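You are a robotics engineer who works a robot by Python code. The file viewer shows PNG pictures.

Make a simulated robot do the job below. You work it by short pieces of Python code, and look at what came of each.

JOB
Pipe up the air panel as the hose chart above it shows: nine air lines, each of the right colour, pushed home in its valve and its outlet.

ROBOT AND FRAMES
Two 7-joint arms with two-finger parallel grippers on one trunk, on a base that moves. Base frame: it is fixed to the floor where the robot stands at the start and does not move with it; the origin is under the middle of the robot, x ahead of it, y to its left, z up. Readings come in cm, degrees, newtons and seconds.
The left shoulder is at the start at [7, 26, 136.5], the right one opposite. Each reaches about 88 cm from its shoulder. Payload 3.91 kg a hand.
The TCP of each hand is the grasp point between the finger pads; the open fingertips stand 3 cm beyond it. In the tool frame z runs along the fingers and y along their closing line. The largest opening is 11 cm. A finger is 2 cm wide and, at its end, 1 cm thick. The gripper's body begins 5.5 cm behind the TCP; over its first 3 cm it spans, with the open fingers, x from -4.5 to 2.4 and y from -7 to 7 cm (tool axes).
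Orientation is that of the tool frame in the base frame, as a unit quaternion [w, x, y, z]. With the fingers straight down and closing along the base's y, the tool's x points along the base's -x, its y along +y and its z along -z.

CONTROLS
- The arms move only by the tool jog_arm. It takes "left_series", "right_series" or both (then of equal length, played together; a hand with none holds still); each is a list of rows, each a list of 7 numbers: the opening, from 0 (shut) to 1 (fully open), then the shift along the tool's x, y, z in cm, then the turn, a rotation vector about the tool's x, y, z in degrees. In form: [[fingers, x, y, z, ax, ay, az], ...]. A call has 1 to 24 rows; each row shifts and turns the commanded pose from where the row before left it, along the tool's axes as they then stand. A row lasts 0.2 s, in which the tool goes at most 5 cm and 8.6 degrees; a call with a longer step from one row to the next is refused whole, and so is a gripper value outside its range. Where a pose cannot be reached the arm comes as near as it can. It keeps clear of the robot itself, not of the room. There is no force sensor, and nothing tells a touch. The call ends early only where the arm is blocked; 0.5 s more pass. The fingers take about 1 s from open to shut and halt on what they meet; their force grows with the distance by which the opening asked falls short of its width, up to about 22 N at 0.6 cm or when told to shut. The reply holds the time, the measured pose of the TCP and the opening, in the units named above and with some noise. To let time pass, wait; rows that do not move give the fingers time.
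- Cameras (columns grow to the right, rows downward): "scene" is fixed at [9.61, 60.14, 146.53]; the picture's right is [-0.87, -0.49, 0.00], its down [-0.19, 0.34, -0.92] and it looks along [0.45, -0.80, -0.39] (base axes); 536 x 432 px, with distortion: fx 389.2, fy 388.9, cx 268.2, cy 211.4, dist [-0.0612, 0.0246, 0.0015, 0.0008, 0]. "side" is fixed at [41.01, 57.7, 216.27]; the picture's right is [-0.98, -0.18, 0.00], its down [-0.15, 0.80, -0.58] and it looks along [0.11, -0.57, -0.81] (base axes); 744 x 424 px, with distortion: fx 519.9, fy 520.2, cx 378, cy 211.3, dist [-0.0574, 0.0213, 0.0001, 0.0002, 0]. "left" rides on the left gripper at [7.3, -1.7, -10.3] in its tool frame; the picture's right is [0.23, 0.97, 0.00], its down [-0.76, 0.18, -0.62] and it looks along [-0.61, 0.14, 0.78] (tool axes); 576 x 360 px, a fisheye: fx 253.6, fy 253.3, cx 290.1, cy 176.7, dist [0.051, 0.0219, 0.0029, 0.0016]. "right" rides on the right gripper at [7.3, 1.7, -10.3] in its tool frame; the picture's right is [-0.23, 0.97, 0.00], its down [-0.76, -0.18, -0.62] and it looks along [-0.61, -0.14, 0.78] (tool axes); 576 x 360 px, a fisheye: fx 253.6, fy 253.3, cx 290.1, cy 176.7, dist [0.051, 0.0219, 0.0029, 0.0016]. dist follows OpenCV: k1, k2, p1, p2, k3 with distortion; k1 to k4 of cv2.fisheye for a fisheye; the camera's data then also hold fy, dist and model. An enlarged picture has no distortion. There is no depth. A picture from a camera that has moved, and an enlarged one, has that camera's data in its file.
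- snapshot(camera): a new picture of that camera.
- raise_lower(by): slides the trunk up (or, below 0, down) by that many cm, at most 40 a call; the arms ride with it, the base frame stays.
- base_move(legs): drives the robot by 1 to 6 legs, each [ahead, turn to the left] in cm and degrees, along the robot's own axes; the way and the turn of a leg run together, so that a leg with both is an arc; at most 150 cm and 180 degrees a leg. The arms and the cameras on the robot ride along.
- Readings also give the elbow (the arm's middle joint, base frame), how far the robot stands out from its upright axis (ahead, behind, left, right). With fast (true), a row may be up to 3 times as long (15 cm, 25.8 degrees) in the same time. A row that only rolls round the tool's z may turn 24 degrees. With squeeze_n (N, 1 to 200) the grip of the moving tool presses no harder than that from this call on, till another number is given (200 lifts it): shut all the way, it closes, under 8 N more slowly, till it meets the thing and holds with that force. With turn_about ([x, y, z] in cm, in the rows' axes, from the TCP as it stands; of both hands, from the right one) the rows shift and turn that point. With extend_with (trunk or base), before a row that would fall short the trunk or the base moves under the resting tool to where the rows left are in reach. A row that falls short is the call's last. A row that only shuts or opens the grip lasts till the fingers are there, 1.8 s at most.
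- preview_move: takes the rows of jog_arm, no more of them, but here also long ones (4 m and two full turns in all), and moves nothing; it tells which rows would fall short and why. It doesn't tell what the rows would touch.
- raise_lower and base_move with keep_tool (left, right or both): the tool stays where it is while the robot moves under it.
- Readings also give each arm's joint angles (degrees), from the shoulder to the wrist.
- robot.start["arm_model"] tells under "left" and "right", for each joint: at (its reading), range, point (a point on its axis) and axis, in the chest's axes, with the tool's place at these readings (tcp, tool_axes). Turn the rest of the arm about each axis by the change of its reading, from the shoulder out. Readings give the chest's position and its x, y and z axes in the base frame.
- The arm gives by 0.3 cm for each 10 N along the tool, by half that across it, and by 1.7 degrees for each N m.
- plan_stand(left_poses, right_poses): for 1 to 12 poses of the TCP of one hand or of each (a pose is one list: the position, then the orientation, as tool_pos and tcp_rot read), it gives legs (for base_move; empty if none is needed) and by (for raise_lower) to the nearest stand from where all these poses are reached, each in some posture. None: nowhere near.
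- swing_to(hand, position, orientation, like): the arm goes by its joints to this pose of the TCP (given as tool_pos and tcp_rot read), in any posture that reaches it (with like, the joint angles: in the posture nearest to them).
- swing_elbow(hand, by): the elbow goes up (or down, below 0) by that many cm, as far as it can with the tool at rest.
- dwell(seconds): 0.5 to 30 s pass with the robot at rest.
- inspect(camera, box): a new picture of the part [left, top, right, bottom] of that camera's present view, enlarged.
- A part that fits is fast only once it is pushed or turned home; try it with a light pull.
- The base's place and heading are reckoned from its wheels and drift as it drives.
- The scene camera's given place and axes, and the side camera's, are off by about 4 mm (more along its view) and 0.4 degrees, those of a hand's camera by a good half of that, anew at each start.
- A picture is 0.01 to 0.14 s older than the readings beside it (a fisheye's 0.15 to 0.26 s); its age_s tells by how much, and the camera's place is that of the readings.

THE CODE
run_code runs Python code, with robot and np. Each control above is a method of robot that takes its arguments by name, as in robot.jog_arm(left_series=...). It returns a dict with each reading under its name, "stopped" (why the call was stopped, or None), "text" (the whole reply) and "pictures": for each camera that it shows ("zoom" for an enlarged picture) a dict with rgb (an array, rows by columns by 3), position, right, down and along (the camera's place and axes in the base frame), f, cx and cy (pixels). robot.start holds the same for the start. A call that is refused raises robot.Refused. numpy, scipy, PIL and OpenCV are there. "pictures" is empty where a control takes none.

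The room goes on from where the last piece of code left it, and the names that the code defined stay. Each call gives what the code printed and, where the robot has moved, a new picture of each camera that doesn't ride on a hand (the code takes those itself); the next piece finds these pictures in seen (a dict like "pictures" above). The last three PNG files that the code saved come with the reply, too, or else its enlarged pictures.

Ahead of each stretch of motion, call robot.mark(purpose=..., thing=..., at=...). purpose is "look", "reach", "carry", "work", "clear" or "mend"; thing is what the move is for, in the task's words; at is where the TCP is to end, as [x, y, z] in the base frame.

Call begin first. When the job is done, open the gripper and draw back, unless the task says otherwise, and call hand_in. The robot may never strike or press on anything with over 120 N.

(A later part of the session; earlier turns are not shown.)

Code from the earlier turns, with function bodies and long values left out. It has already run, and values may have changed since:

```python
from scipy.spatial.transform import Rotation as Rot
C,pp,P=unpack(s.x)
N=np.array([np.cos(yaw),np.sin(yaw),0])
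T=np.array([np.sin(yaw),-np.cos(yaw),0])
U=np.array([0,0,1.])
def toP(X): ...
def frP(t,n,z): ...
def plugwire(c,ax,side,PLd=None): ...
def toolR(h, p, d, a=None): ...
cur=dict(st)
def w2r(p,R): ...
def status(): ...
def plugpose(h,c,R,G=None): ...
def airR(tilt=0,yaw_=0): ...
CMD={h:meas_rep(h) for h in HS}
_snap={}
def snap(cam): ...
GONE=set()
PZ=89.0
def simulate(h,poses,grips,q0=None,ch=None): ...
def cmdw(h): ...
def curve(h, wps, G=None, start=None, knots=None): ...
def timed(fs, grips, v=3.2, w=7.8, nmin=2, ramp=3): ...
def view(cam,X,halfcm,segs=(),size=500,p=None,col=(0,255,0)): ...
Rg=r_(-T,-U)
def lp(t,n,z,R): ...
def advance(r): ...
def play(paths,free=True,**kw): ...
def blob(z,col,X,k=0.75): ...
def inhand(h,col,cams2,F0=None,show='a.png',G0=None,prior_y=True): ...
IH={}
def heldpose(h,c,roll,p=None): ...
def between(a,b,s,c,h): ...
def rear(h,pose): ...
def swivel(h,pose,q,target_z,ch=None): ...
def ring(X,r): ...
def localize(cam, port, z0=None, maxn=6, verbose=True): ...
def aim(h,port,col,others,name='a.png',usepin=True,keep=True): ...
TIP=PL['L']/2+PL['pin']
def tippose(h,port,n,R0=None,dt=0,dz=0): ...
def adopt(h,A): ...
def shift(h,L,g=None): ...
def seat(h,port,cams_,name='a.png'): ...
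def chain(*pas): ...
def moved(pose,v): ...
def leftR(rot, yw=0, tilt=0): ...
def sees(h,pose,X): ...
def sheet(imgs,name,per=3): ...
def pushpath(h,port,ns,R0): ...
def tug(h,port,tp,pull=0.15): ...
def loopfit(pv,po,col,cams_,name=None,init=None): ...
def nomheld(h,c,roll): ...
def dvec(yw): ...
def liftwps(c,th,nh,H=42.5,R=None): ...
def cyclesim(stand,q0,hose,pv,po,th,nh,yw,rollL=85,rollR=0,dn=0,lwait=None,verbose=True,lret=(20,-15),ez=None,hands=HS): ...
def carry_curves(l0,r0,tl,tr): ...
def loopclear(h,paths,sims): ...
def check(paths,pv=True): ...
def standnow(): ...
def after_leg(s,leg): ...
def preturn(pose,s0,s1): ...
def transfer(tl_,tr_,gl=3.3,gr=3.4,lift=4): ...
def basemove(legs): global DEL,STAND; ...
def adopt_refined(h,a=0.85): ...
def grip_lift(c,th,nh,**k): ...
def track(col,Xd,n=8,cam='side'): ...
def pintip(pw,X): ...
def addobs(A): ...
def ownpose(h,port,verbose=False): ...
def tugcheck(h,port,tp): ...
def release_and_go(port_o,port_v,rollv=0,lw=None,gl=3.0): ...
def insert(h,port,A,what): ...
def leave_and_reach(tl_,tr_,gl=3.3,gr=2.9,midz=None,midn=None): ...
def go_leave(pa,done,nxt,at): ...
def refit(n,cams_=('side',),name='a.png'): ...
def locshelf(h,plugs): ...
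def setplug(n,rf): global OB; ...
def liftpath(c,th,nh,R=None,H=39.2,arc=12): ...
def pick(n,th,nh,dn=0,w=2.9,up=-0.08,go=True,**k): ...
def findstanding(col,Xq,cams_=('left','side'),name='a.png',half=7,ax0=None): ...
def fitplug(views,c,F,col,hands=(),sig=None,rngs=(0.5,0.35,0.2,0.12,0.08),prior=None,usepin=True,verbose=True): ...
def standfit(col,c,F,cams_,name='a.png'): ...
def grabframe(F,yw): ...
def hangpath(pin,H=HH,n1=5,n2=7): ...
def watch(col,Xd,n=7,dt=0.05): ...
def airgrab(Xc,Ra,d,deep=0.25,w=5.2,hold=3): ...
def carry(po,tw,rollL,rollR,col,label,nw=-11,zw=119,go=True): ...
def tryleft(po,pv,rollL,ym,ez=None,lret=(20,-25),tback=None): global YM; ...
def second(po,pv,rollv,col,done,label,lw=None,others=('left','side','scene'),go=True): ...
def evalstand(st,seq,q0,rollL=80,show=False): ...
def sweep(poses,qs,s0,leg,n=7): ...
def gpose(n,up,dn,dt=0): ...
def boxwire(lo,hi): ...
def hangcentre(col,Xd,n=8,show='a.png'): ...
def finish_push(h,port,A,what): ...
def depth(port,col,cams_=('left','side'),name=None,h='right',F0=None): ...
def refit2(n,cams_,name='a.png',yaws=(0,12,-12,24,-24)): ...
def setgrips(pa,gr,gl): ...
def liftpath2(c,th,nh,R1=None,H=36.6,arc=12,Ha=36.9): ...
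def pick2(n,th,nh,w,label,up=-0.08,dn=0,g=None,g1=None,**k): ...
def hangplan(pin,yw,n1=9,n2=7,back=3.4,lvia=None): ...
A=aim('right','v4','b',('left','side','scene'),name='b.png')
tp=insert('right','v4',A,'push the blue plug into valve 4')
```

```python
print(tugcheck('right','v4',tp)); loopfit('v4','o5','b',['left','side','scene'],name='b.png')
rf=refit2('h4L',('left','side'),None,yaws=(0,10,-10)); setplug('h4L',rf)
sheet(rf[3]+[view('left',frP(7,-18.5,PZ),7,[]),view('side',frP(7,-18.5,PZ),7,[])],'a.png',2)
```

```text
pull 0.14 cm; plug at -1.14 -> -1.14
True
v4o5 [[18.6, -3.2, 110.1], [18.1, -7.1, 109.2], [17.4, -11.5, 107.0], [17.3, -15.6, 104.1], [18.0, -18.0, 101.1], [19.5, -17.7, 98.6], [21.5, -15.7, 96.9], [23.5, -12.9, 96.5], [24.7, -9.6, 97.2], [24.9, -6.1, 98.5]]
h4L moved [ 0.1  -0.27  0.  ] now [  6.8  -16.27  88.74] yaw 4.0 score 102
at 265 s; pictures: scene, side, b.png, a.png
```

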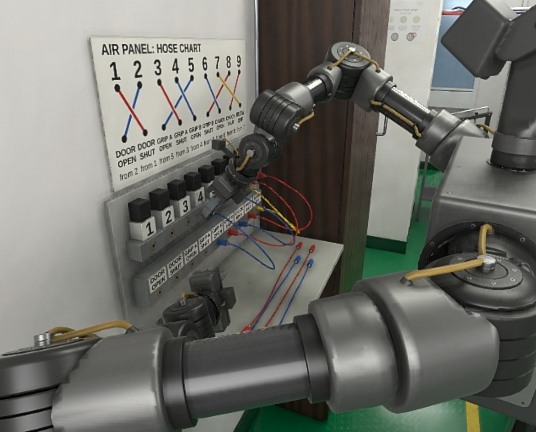

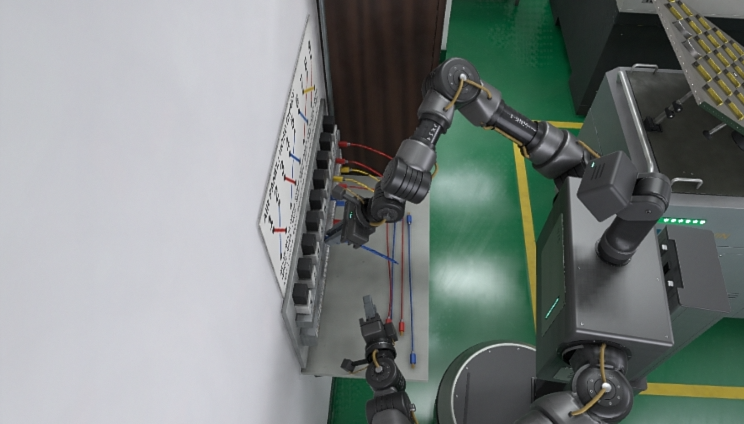

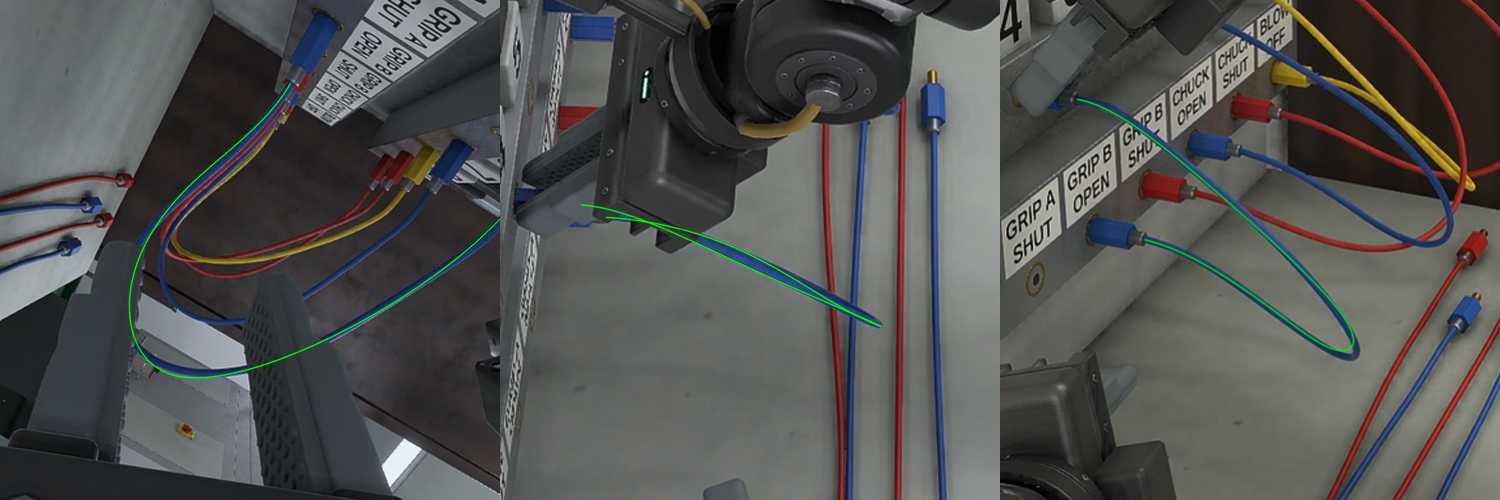

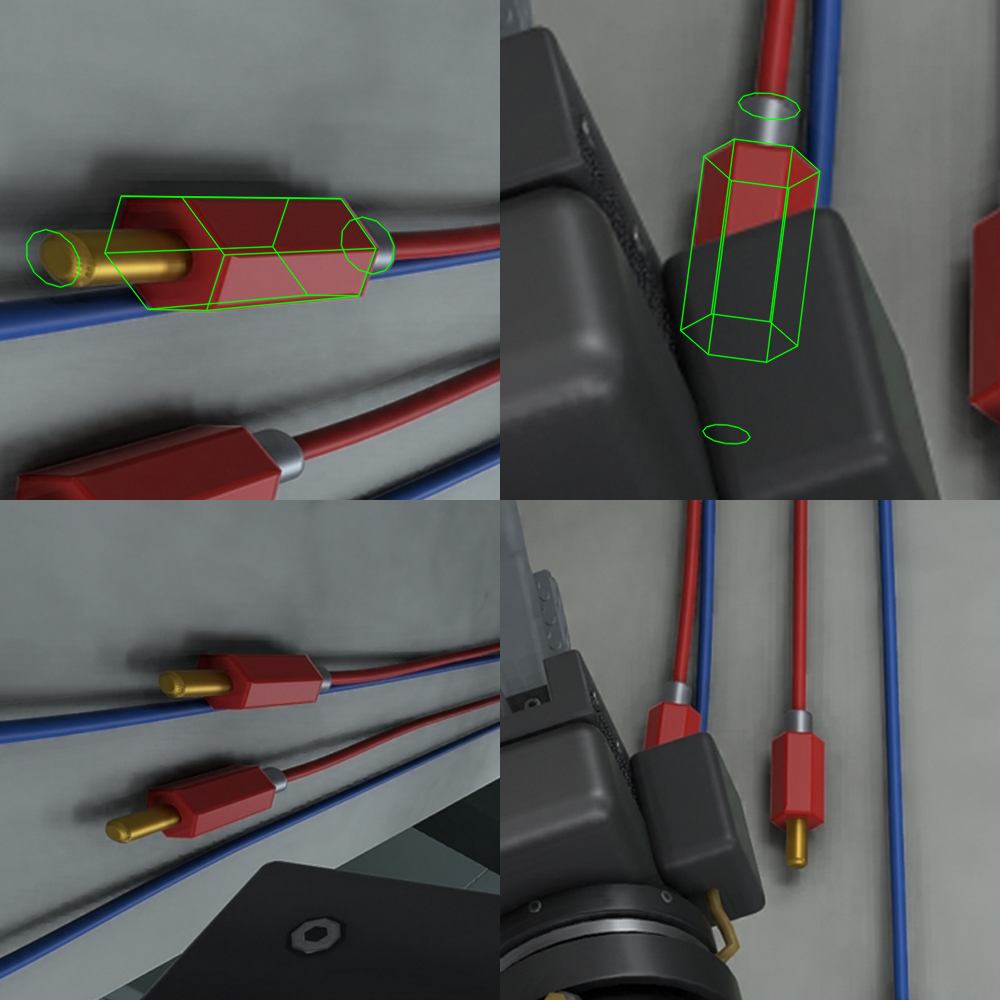

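```python
rf=refit2('h6L',('side','left'),None,yaws=(0,)); setplug('h6L',rf)
def gp(n,up,yaw,a,lean,dn=0,dt=0):
    y=np.radians(yaw); pd=-T*np.cos(y)+N*np.sin(y); out=np.cross(U,pd); out*=-np.sign(out@N); l=np.radians(lean); dd=-U*np.cos(l)-out*np.sin(l)
    R=toolR('right',pd,dd,a); aa=np.radians(a); p=np.array([np.cos(aa),0,np.sin(aa)]); d_=np.array([-np.sin(aa),0,np.cos(aa)])
    G=p*(np.array([1,0,3.])@p+0.25-1.2)+d_*(np.array([-1,0,3.])@d_-0.48)+[0,-0.1,0]
    return P[n]+up*U+dn*N+dt*T-R@G,R
for yaw,a,lean in[(0,40,0),(14,40,0),(20,40,0),(14,36,4),(18,37,4),(10,34,5),(20,40,5)]:
    ps_=[gp('h6L',u,yaw,a,lean) for u in(12,8,5,2,0)]; pa={'right':(ps_,[2.7/11]*5)}; s=simulate('right',*pa['right'],q0=[92,10,-108,95,-30,0,-85])
    print(yaw,a,lean,'m',round(min(o['m'] for o in s)),s[-1]['q'].round(),end=' '); loopclear('right',pa,s)
```

```text
h6L moved [ 0.01 -0.    0.  ] now [  6.15 -19.85  88.74] yaw -1.3 score 170
0 40 0 m 28 [  89.   20. -114.  109.  -28.   -1. -103.]   loops right {'v4o5': (-1.3, 4, 4), 'v6o7': (3.6, 4, 4)}
14 40 0 m 21 [  87.   21. -112.  116.  -29.  -16.  -90.]   loops right {'v4o5': (0.1, 2, 0)}
20 40 0 m 19 [  86.   21. -112.  118.  -30.  -23.  -84.]   loops right {'v4o5': (0.3, 3, 0)}
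14 36 4 m 20 [  89.   18. -113.  117.  -33.  -21.  -87.]   loops right {'v4o5': (0.9, 3, 0)}
18 37 4 m 19 [  89.   18. -113.  119.  -33.  -25.  -83.]   loops right {'v4o5': (0.7, 3, 0)}
10 34 5 m 22 [  91.   17. -114.  116.  -34.  -18.  -89.]   loops right {'v4o5': (1.3, 2, 0)}
20 40 5 m 16 [  86.   20. -113.  120.  -30.  -29.  -86.]   loops right {'v4o5': (0.9, 3, 0)}
at 265 s; pictures: 1409_zoom.png, 1410_zoom.png
```

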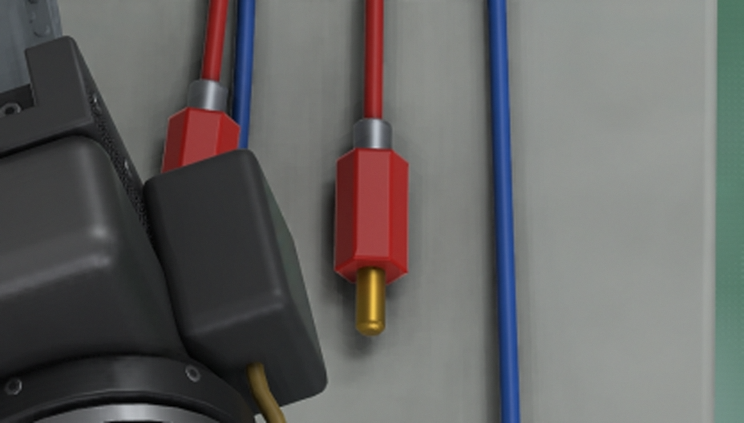

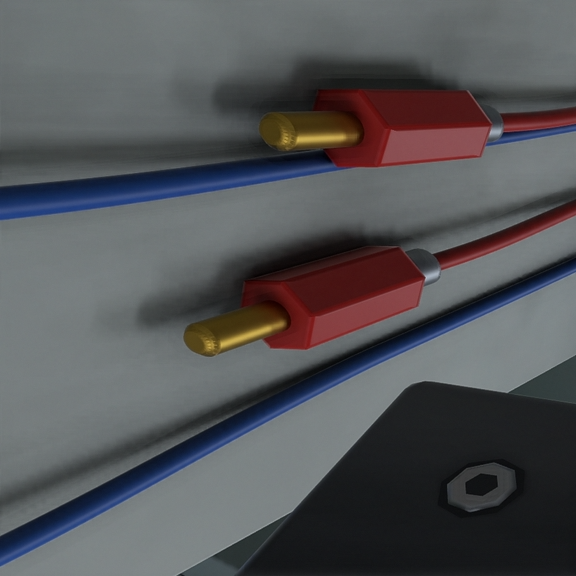

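```python
GY=(14,38.5,2)
hov=gp('h6L',5,*GY,dn=-0.8,dt=-1.2); g1=gp('h6L',1.8,*GY,dn=0.0,dt=-0.2); g=gp('h6L',-0.03,*GY,dn=0.1)
lw=lp(-13,-18,96,airR(-20,-15))
r0=cmdw('right'); r1=moved(r0,3.0*U-1.5*N)
m1=between(r1,hov,0.35,frP(11,-13,114),'right'); m2=between(r1,hov,0.85,frP(3.5,-20.5,103),'right')
fr=curve('right',[r1,m1,m2,hov]); f0=curve('left',[lw])
mv=timed({'left':lambda s:f0(1-(1-s)**1.6),'right':fr},{'left':3.0/11,'right':2.75/11},v=3.6)
pa=chain({'right':([r0,r0],[2.0/11,2.75/11])},mv); check(pa)
pb=timed({'right':curve('right',[g1,g],start=hov,knots=[0,0.55,1])},{'right':2.75/11},v=1.5,nmin=5)
check(chain(pa,pb),pv=False)
for s in(-1,1): print([toP(g[0]+g[1]@[x,s*y,3]).round(2).tolist() for x in(-1,1) for y in(2.75/2,2.75/2+1)])
q=simulate('left',*pa['left'])[-1]['q']
for yw in(0,-15,-30):
    for tq in (6,15):
        f=curve('left',[lp(tq,-19.8,91.5,airR(0,yw))],start=lw); s=simulate('left',[f(x) for x in np.linspace(0,1,10)],[0.4]*10,q0=q); print(yw,tq,round(min(o['m'] for o in s)),s[-1]['q'].round(),s[-1]['el'].round())
```

```text
rows 19
left err 0.00 margin 15 q_end [ 100.   61. -132.  109.  -13.   42.   52.] el [ 28.  58. 125.] {}
right err 0.00 margin 15 q_end [  95.   18. -111.  121.  -34.  -18.  -80.] el [ 45. -35. 125.] {'Hshelf': (5.05, 18), 'Hlowrail': (5.41, 0), 'Huprail': (0.22, 1), 'Hvalves': (1.1, 2), 'Hwall': (3.72, 1)}
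arm-arm 13.6 at 0
  loops right {'v4o5': (1.1, 0, 3)}
preview: every row is in reach
rows 26
left err 0.00 margin 15 q_end [ 100.   61. -132.  109.  -13.   42.   52.] el [ 28.  58. 125.] {}
right err 0.00 margin 15 q_end [  88.   20. -113.  116.  -29.  -19.  -89.] el [ 45. -36. 121.] {'Hshelf': (0.02, 25), 'Hlowrail': (5.41, 0), 'Huprail': (0.22, 1), 'Hvalves': (1.1, 2), 'Hwall': (3.72, 1)}
arm-arm 13.6 at 0
  loops right {'v4o5': (0.8, 21, 0)}
[[6.44, -21.12, 88.18], [6.2, -22.09, 88.15], [4.91, -20.79, 89.43], [4.67, -21.76, 89.39]]
[[7.11, -18.46, 88.28], [7.35, -17.49, 88.31], [5.58, -18.12, 89.52], [5.82, -17.15, 89.56]]
0 6 15 [  97.   31. -125.  122.  -17.  -10.   85.] [ 41.  43. 125.]
0 15 15 [  95.   17. -121.  114.  -19.  -12.   93.] [ 45.  34. 125.]
-15 6 15 [  98.   29. -125.  115.  -18.    7.   73.] [ 42.  42. 126.]
-15 15 15 [  96.   16. -121.  107.  -18.    5.   80.] [ 45.  34. 125.]
-30 6 15 [  99.   25. -127.  107.  -20.   22.   62.] [ 43.  39. 127.]
-30 15 15 [  97.   13. -123.   99.  -19.   21.   69.] [ 45.  32. 126.]
at 265 s; pictures: scene, side
```

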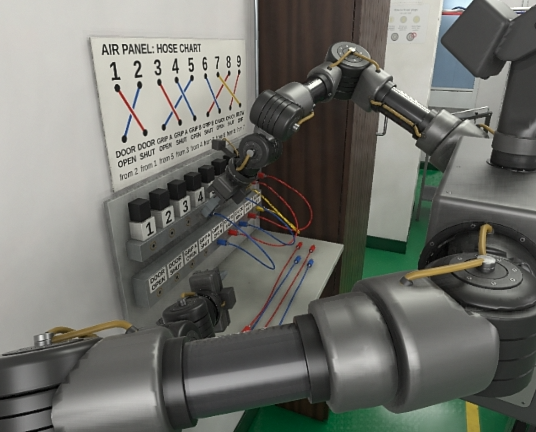

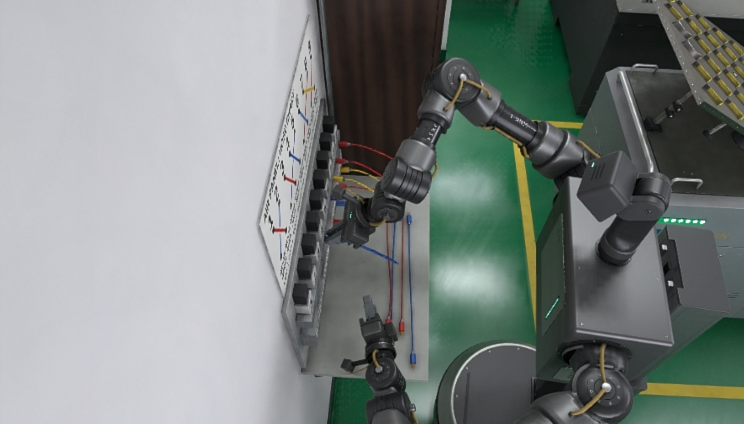

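```python
g=gp('h6L',-0.02,*GY,dn=0.02)
go_leave(pa,'blue air line, valve 4 to GRIP B OPEN','red air line for valve 3',g); status()
rf=refit2('h6L',('right','left','scene'),yaws=(0,)); _snap.clear(); locshelf('right',['h6L','h5L','h7L','h4L'])
sheet([snap('left')['rgb'],snap('right')['rgb']],'b.png',2)
```

```text
left tcpP [-14.971 -17.205  97.37 ] w 3.01 off [ 0.003  0.15  -0.005] [-0.02  0.05  0.01] q [  95.   63. -122.  108.  -21.   42.   50.] el [ 27.  58. 123.]
right tcpP [  6.637 -21.229  96.35 ] w 2.79 off [ 0.025 -0.123  0.085] [0.1  0.04 0.09] q [  96.   18. -110.  121.  -34.  -17.  -79.] el [ 45. -36. 125.]
t 269.6 chest [0.8, -0.75, 122.24] [0.85, -0.83, 0.9]
h6L moved [ 0.01 -0.01  0.  ] now [  6.16 -19.87  88.74] yaw -1.4 score 175
right ['h6L', 'h5L', 'h7L', 'h4L'] res 2.9 tool-cmd [-0.04 -0.01  0.12] sd [0.035 0.037 0.062]
at 270 s; pictures: scene, side, a.png, b.png
```

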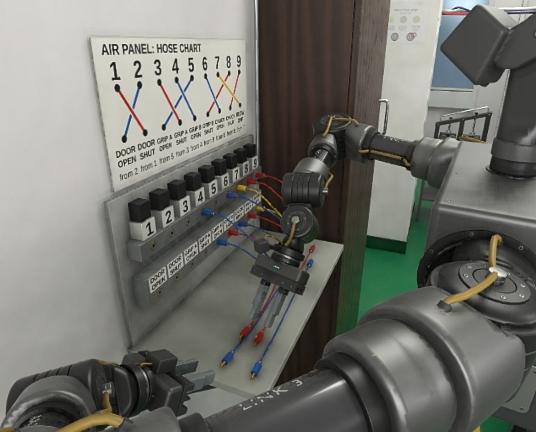

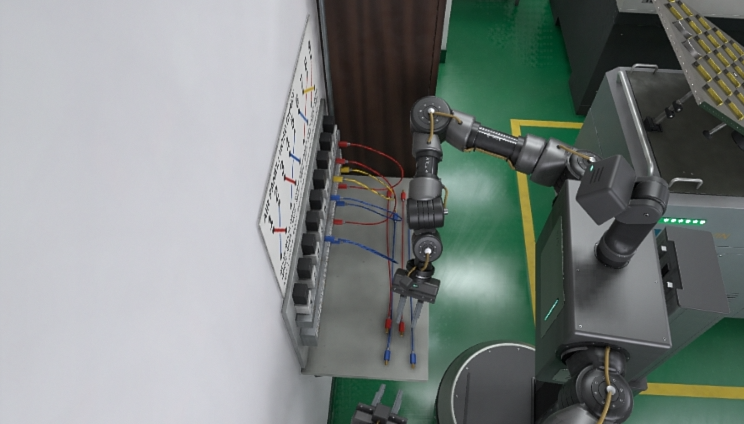

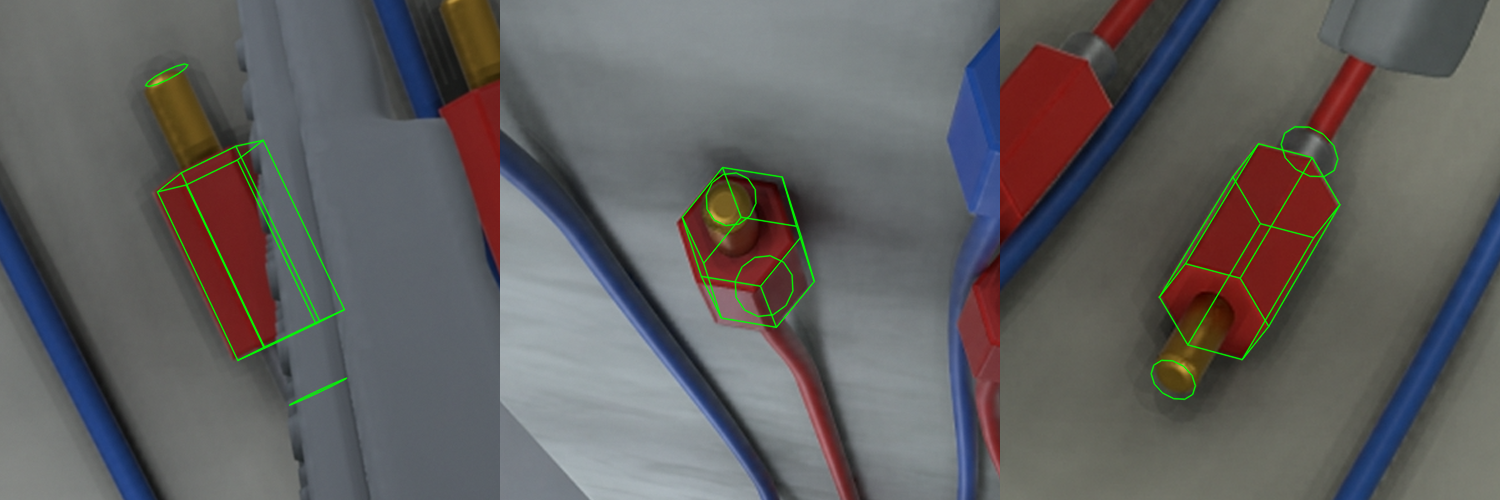

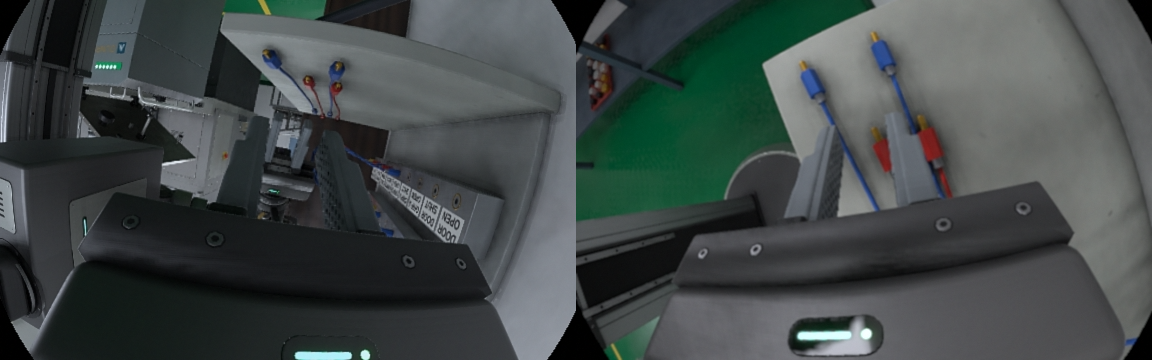

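```python
th,nh=2,-19.8; R1=Rot.from_rotvec(U*np.radians(0)).as_matrix()@Rg
sv=CMD['right']; CMD['right']=w2r(*g)
pl=timed({'right':liftpath2(P['h6L'],th,nh,arc=10)},{'right':0},v=3.6,nmin=18,ramp=2); CMD['right']=sv
pb=timed({'right':curve('right',[g1,g],knots=[0,0.55,1])},{'right':2.75/11},v=1.5,nmin=5)
check(chain(pb,pl))
```

```text
rows 29
left err 0.00 margin 26 q_end [  95.   63. -121.  108.  -21.   42.   50.] el [ 27.  58. 122.] {}
right err 0.00 margin 23 q_end [125.  17. -90. 102. -45.  34. -74.] el [ 38. -35. 144.] {'Hshelf': (0.03, 6)}
arm-arm 14.1 at 12
  loops right {'v4o5': (0.8, 9, 0)}
preview: every row is in reach
at 270 s; pictures: scene, side
```

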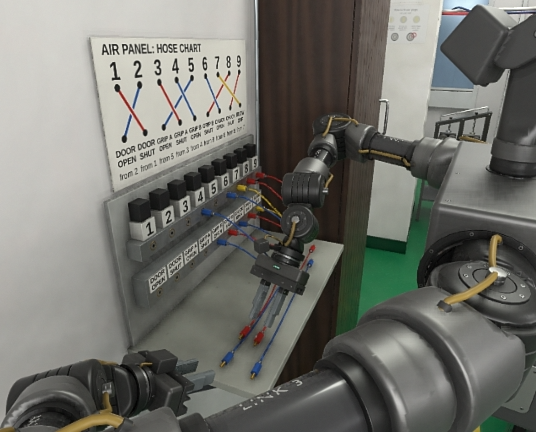

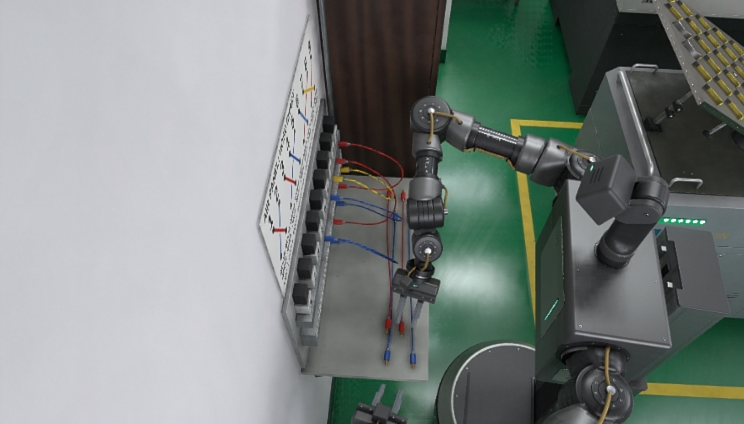

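```python
def pick3(n,g1,g,w,th,nh,label,nmin=21,**k):
    pa=timed({'right':curve('right',[g1,g],knots=[0,0.55,1])},{'right':w/11},v=1.5,nmin=5)
    pa=chain(pa,{'right':([g,g],[1.7/11,0])})
    if not check(pa): return
    play(pa,free=False); print('width',cur['right_width']); GONE.add(n[:2])
    if not 1.1<cur['right_width']<1.55: return
    pa=timed({'right':liftpath2(P[n],th,nh,**k)},{'right':0},v=3.6,nmin=nmin,ramp=2)
    if check(pa):
        robot.mark(purpose='carry',thing=label,at=[float(x) for x in w2r(*pa['right'][0][-1])[0]]); play(pa); status(); return True
pick3('h6L',g1,g,2.75,th,nh,'red air line for valve 3',arc=9)
Xq=frP(th+8,nh,PZ+1.5); sheet([view(c,Xq,10,[]) for c in('left','side','scene')],'a.png',3)
```

```text
rows 9
left err 0.00 margin 26 q_end [  95.   63. -121.  108.  -21.   42.   50.] el [ 27.  58. 122.] {}
right err 0.00 margin 23 q_end [  89.   20. -113.  117.  -30.  -18.  -88.] el [ 45. -36. 121.] {'Hshelf': (0.03, 6)}
arm-arm 16.3 at 0
  loops right {'v4o5': (0.8, 2, 0)}
preview: every row is in reach
width 1.39
rows 22
left err 0.00 margin 25 q_end [  94.   62. -122.  108.  -20.   42.   50.] el [ 27.  58. 123.] {}
right err 0.00 margin 25 q_end [125.  17. -91. 103. -44.  33. -74.] el [ 39. -35. 144.] {'Hshelf': (0.55, 0)}
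arm-arm 14.4 at 5
  loops right {'v4o5': (0.7, 2, 0)}
preview: every row is in reach
left tcpP [-14.96  -17.196  97.36 ] w 3.01 off [ 0.012  0.135 -0.013] [-0.01  0.11  0.12] q [  94.   63. -122.  108.  -20.   42.   50.] el [ 27.  58. 123.]
right tcpP [  3.652 -19.629 127.76 ] w 1.39 off [-0.03   0.049 -0.026] [-0.04 -0.07 -0.09] q [125.  18. -90. 103. -44.  32. -74.] el [ 39. -34. 144.]
t 277.1 chest [0.84, -0.68, 122.95] [0.85, -0.83, 0.9]
at 277 s; pictures: scene, side, a.png
```

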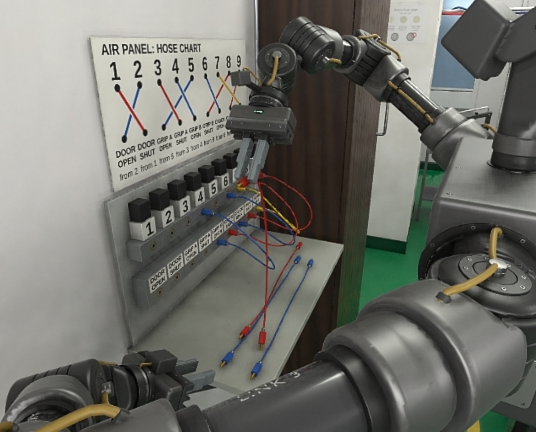

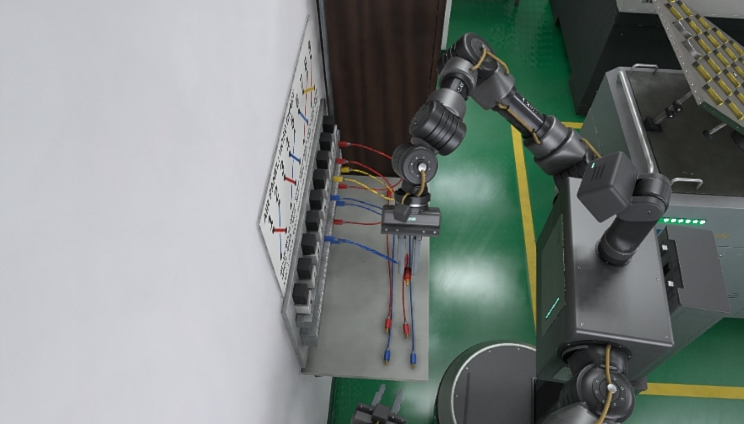

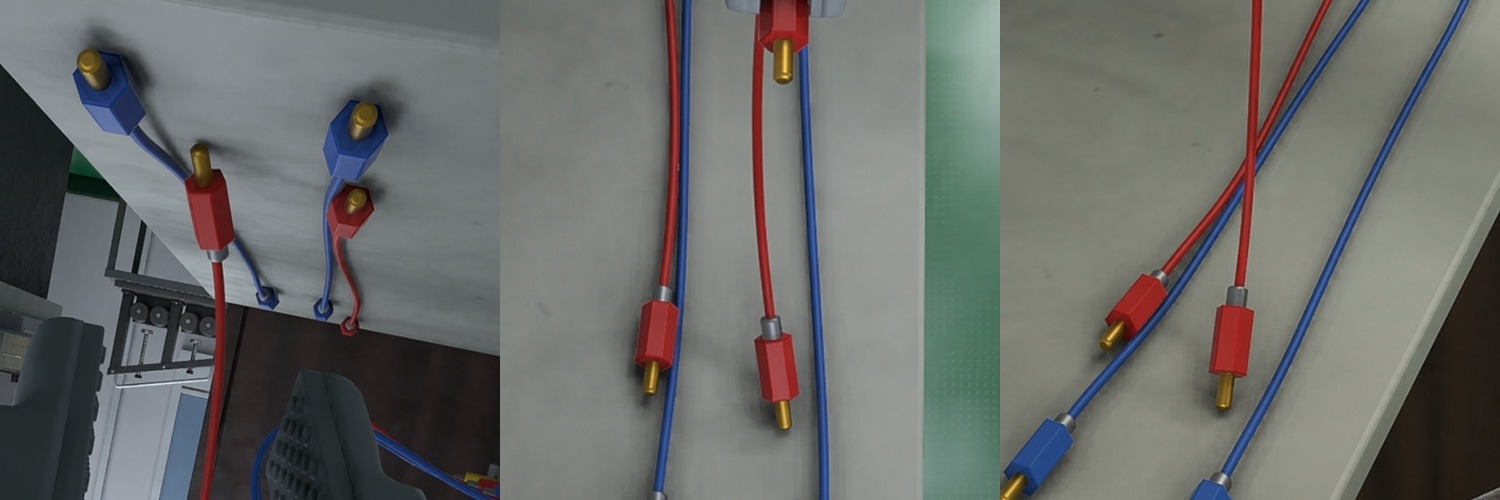

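```python
_snap.clear(); Xq=frP(4.8,-20.9,PZ+1.4)
c,F=findstanding('r',Xq,('left','side','scene'),half=3.5); pin=c+TIP*F[:,0]; print(toP(pin))
pa,Xd,d,Ra=hangplan(pin,-15); ok=check(pa)
for i in(4,8,12,15):
    p,R=pa['left'][0][i]; print(i,'cam low',toP(p+R@[8.0,-1.85,-11.3]).round(1))
```

```text
blob [  5.13 -21.01  90.05] [0.14 0.07 0.11]
standing [  5.28 -20.99  89.88] axis [-0.769 -0.192 -0.609] corner dir [-0.17  0.98 -0.1 ] score 221 tip z 88.36 [[0.0, 0.0], [0.03, -0.0], [0.04, 0.03]]
[  3.356 -21.473  88.359]
rows 16
left err 0.00 margin 25 q_end [  95.   40. -120.  119.  -26.    8.   66.] el [ 38.  48. 124.] {'Hshelf': (2.51, 15)}
right err 0.00 margin 33 q_end [129.  10. -87.  96. -45.  36. -69.] el [ 37. -30. 147.] {}
arm-arm 17.3 at 14
preview: every row is in reach
4 cam low [-25.1 -16.3  95.9]
8 cam low [-21.  -17.2  96.2]
12 cam low [-16.6 -18.1  96.5]
15 cam low [-14.9 -18.5  96.6]
at 277 s; pictures: scene, side, a.png
```

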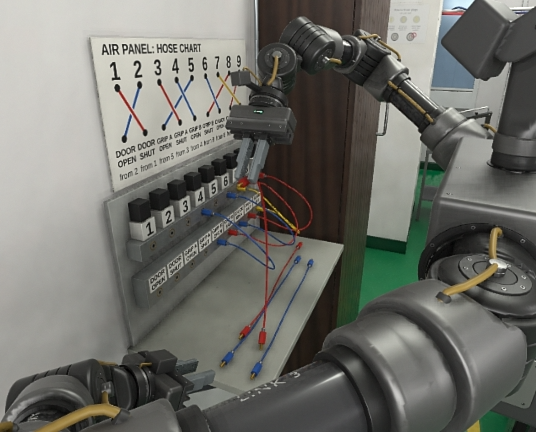

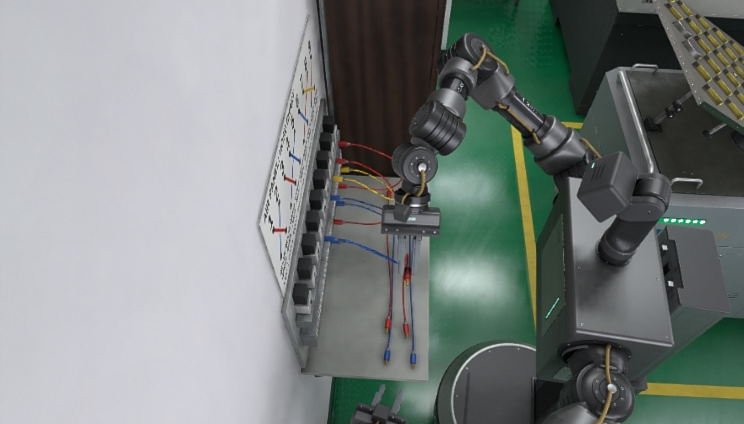

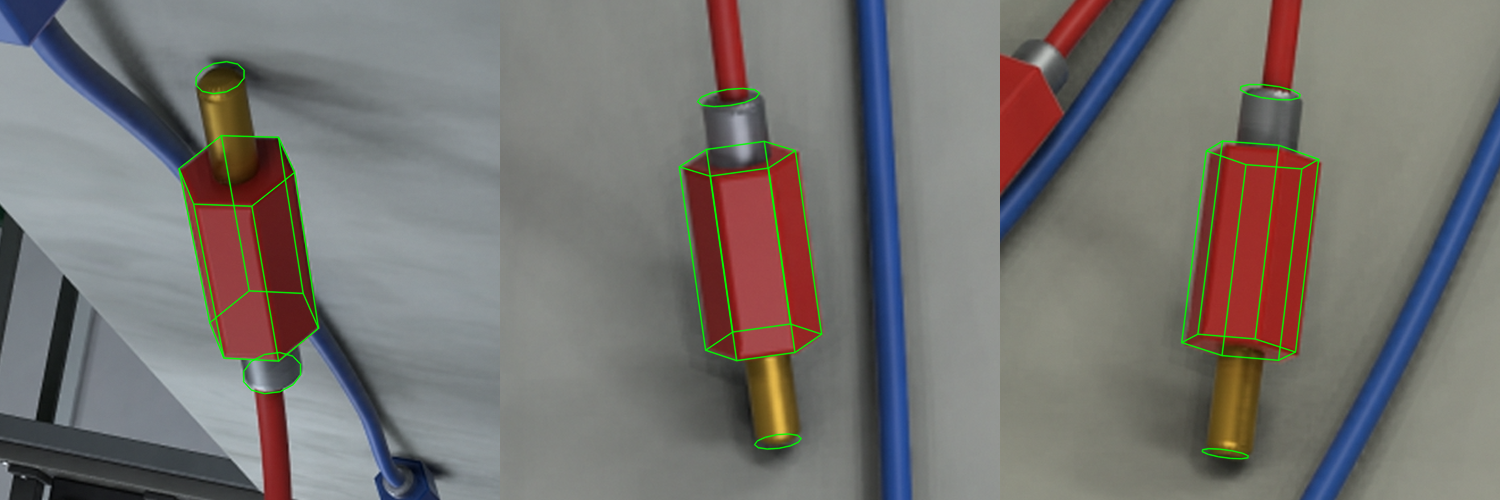

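```python
robot.mark(purpose='reach',thing='second plug of the red air line',at=[float(x) for x in w2r(*plugpose('left',Xd,Ra))[0]]); play(pa); status()
out,ps_=watch('r',Xd,n=12); print(toP(Xd)); sheet([view(None,Xd,6,plugwire(Xd,-U,N),p=p) for p in ps_[::2]],'a.png',3)
```

```text
left tcpP [ -1.221 -20.162  93.44 ] w 5.24 off [ 0.076  0.002 -0.067] [-0.13  0.04 -0.06] q [  95.   40. -120.  119.  -26.    8.   66.] el [ 38.  48. 124.]
right tcpP [ -1.323 -21.389 132.72 ] w 1.39 off [ 0.02  -0.013  0.015] [-0.02 -0.04 -0.05] q [130.  10. -87.  96. -45.  36. -69.] el [ 37. -30. 147.]
t 280.9 chest [0.84, -0.7, 122.95] [0.85, -0.83, 0.9]
pin t [4.9 5.  4.4 3.2 2.6 2.7 3.4 4.3 4.1 3.7 3.6 3.3] n [-21.3 -21.8 -21.9 -21.7 -21.3 -21.1 -21.  -21.3 -21.5 -21.6 -21.5 -21.4]
[  3.356 -21.473  91.537]
at 283 s; pictures: scene, side, a.png
```

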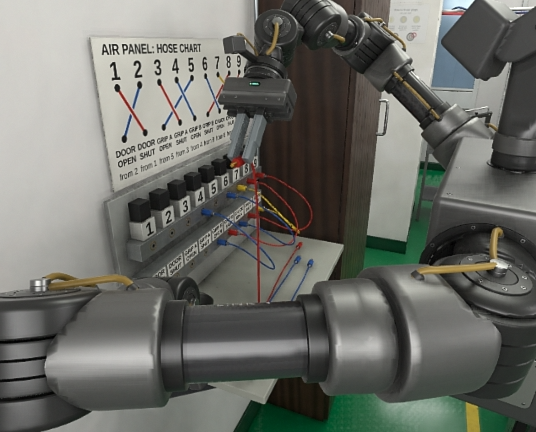

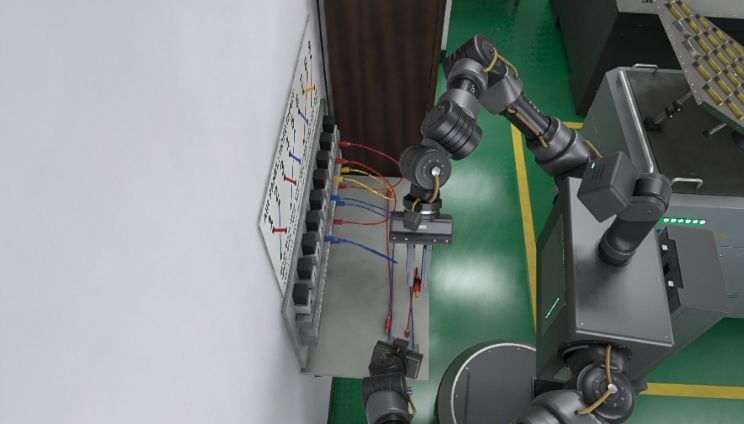

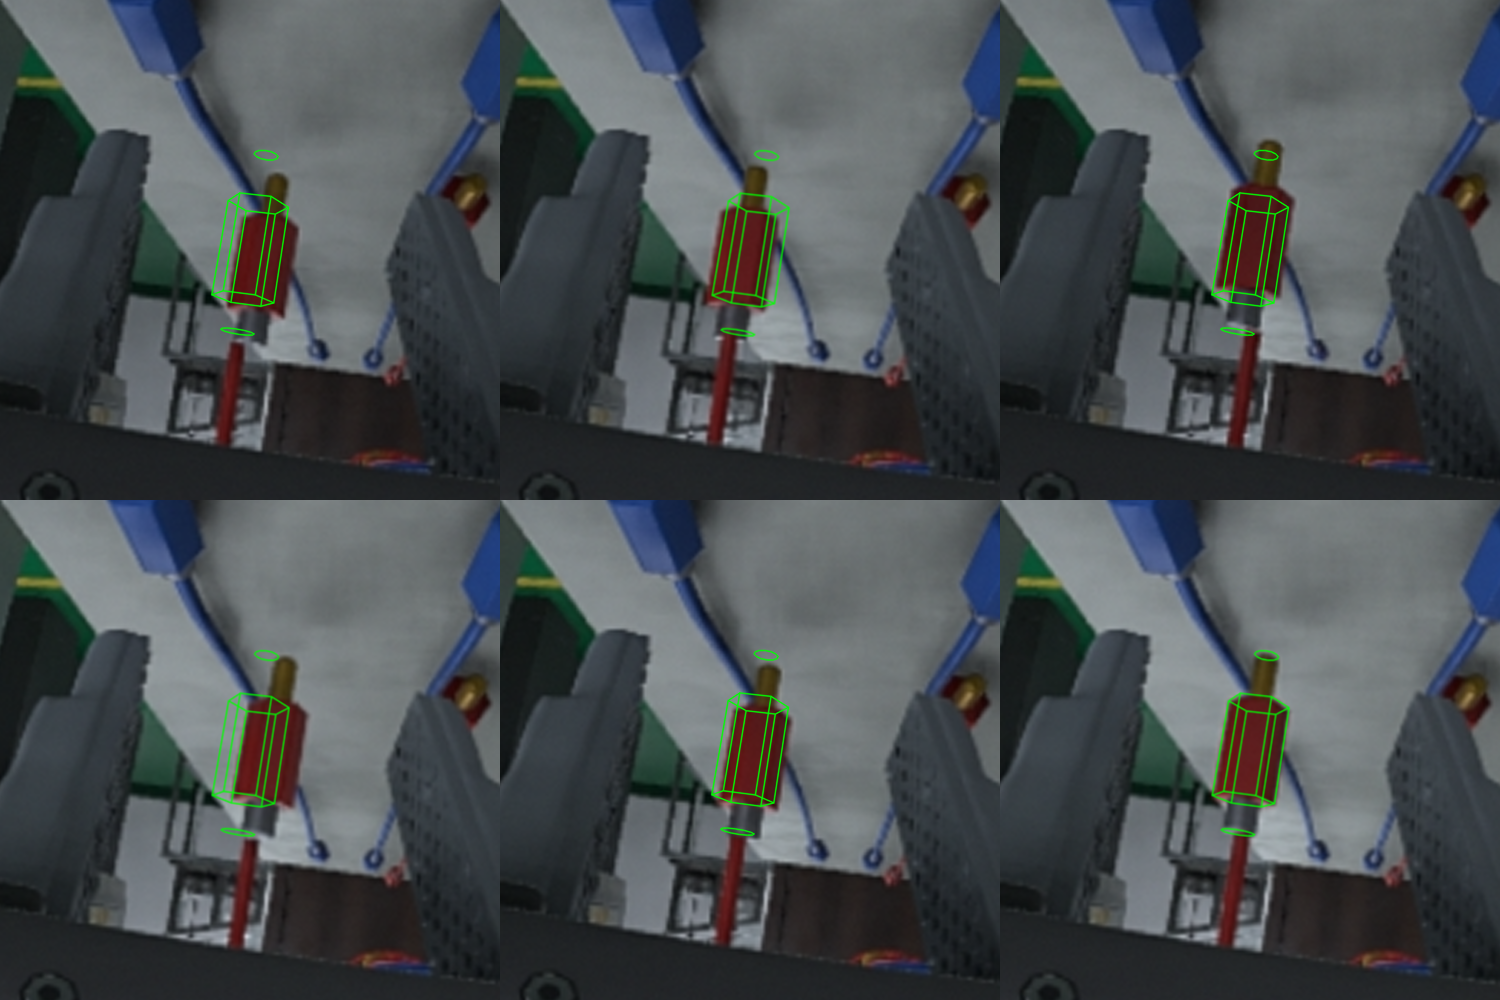

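```python
Xc=hangcentre('r',Xd,n=1); Xc=(Xc+Xd)/2 if np.linalg.norm(Xc-Xd)<0.8 else None
if Xc is not None:
    airgrab(Xc-0.05*U*0,Ra,d,deep=0.3,hold=1); status()
    IH['left']=inhand('left','r',[]); IH['right']=inhand('right','r',['scene','side'],show='b.png')
    for rl,ym in[(85,-38),(80,-25),(85,-15),(75,-20)]: tryleft('o4','v3',rl,ym,lret=(20,-32))
    YM=-25; A=carry('o4',12.4,82,0,'r','red air line to GRIP A SHUT',nw=-10,zw=118,go=False)
```

```text
centre [  3.01 -21.28  91.58] vs [  3.36 -21.47  91.54] [0.09 0.09]
left [[3.0], [-21.2]]
side [[3.0], [-21.4]]
left tcpP [  2.001 -20.996  93.42 ] w 1.37 off [-0.051  0.02  -0.095] [ 0.02 -0.03 -0.08] q [  94.   36. -118.  119.  -26.    5.   70.] el [ 40.  46. 124.]
right tcpP [ -1.331 -21.368 132.7  ] w 1.39 off [ 0.011  0.007 -0.004] [-0.02 -0.03 -0.04] q [130.  10. -87.  96. -45.  36. -69.] el [ 37. -30. 147.]
t 285.8 chest [0.82, -0.72, 122.95] [0.85, -0.83, 0.9]
fit n [38] med 0.11 sd [0.012 0.122 0.041] [2.3 1.4 0.4] shifts [[0.0, 0.0]] dil [[-0.009, -0.012]]
left in tool [ 0.155 -0.026  2.377] axis [0.675 0.002 0.738] a 47.6 yaw 0.1 roll 7.0
fit n [41, 50, 50] med 0.21 sd [0.011 0.014 0.047] [1.2 0.2 0.2] shifts [[0.0, -0.0], [0.09, 0.07], [0.12, 0.0]] dil [[0.003, -0.011], [-0.01, -0.006], [0.002, -0.017]]
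right in tool [-0.019 -0.013  2.98 ] axis [ 0.776 -0.019  0.63 ] a 39.1 yaw -1.1 roll 3.0
85 -38 None e0.0 m21 j6 42 pre [  63.   17. -105.  102.   44.  -42.  -43.] [ 40.  34. 105.] end [  80.   53. -111.  117.    7.    3.   -6.] {'shelf': 3.8}
80 -25 None e0.0 m18 j6 46 pre [  66.   17. -107.  104.   40.  -46.  -41.] [ 41.  34. 107.] end [  80.   53. -111.  117.    7.    3.   -6.] {}
85 -15 None e0.0 m15 j6 46 pre [  63.   17. -105.  102.   43.  -42.  -43.] [ 40.  34. 105.] end [  80.   53. -111.  117.    7.    3.   -6.] {'shelf': 3.8}
75 -20 None e0.0 m17 j6 51 pre [  70.   17. -109.  105.   35.  -51.  -38.] [ 42.  34. 109.] end [  80.   52. -112.  117.    8.    3.   -6.] {}
rows 20
left err 0.00 margin 18 q_end [  65.   17. -106.  103.   41.  -45.  -42.] el [ 41.  34. 106.] {'Hshelf': (2.65, 0), 'Hlowrail': (3.27, 19), 'Ashelf': (4.82, 19)}
right err 0.00 margin 11 q_end [ 133.    4. -104.  111.  -73.   -2.   13.] el [ 36. -26. 148.] {}
arm-arm 11.4 at 19
  loops left {'v4o5': (1.9, 19, 0)}
preview: every row is in reach
(array([342.,  88.]), False, 36)
ends apart max 36.8
at 286 s; pictures: scene, side, a.png, b.png
```

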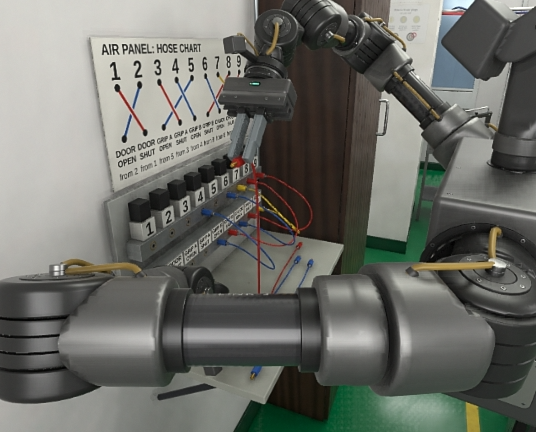

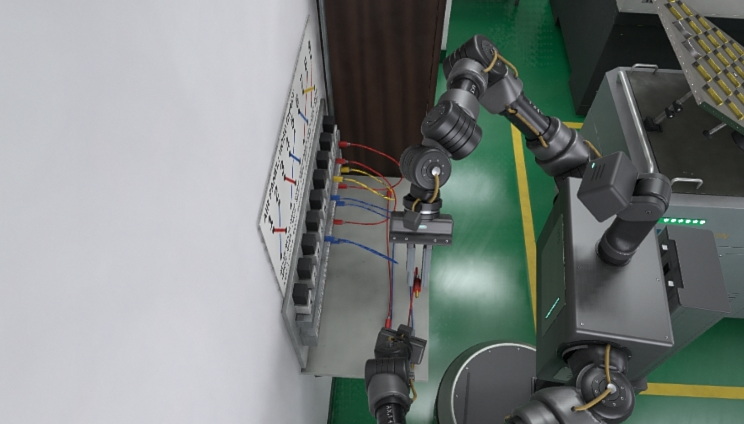

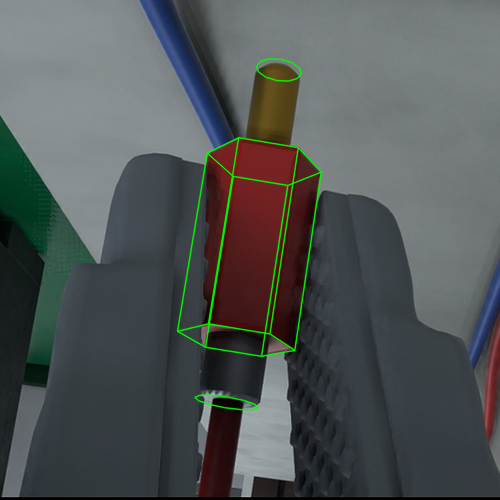

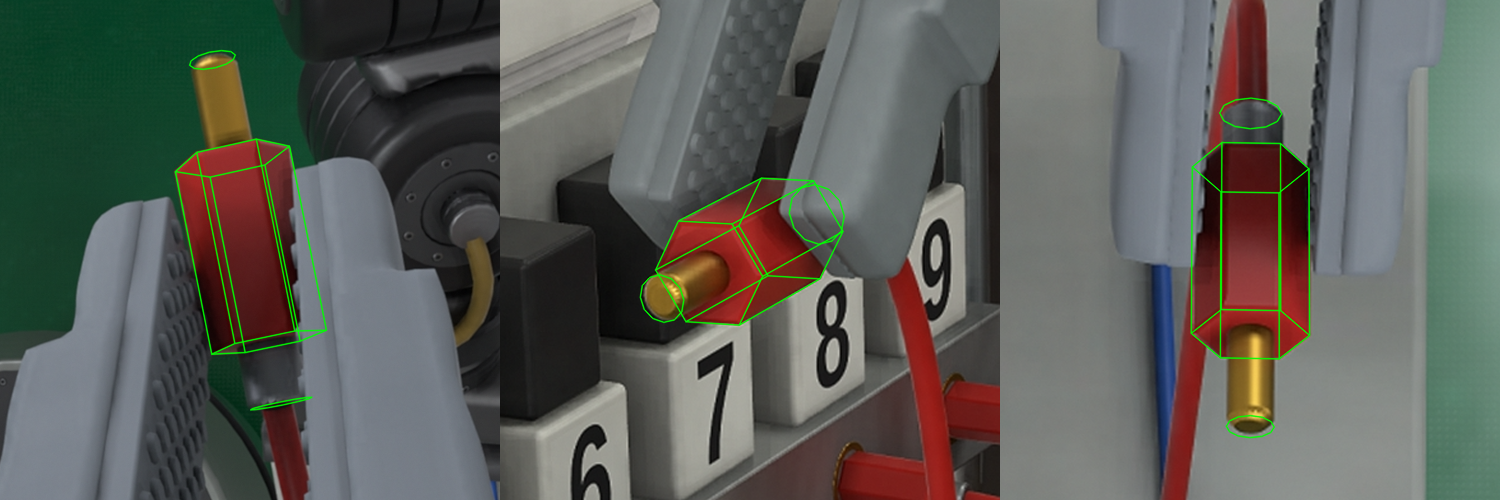

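```python
A=carry('o4',12.4,82,0,'r','red air line to GRIP A SHUT',nw=-10,zw=118)
```

```text
rows 20
left err 0.00 margin 18 q_end [  65.   17. -106.  103.   41.  -45.  -42.] el [ 41.  34. 106.] {'Hshelf': (2.65, 0), 'Hlowrail': (3.27, 19), 'Ashelf': (4.82, 19)}
right err 0.00 margin 11 q_end [ 133.    4. -104.  111.  -73.   -2.   13.] el [ 36. -26. 148.] {}
arm-arm 11.4 at 19
  loops left {'v4o5': (1.9, 19, 0)}
preview: every row is in reach
(array([342.,  88.]), False, 36)
ends apart max 36.8
left tcpP [17.049 -6.117 99.21 ] w 1.37 off [-0.046  0.029 -0.069] [ 0.22 -0.1  -0.14] q [  65.   18. -106.  104.   41.  -45.  -42.] el [ 41.  34. 106.]
right tcpP [ 12.362 -11.894 120.34 ] w 1.39 off [-0.011 -0.021  0.01 ] [0.15 0.08 0.1 ] q [ 134.    3. -106.  112.  -70.   -2.   14.] el [ 36. -25. 149.]
t 290.1 chest [0.82, -0.7, 122.89] [0.85, -0.83, 0.9]
left ['o4', 'v3', 'v5'] corr [ 0.12  0.12 -0.1  -0.06  0.14 -0.18] res 3.4
right ['o2', 'o3', 'o4', 'v3', 'v5'] corr [-0.03  0.04 -0.04 -0.05  0.02 -0.42] res 2.4
side [] corr [0. 0. 0. 0. 0. 0.] res None
fit n [38, 38, 49] med 0.24 sd [0.008 0.016 0.012] [1.6 0.4 0.4] shifts [[0.0, -0.0], [0.03, 0.06], [-0.05, -0.04]] dil [[-0.004, -0.004], [-0.01, -0.022], [-0.016, -0.019]]
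tip off (t,n,z) [-0.068 -1.849  0.13 ] axis deg (t,z) [ 0.88 -0.54] tool-cmd [-0.05 -0.02  0.19] G [ 0.154 -0.03   2.321]
at 290 s; pictures: scene, side, a.png, b.png
```

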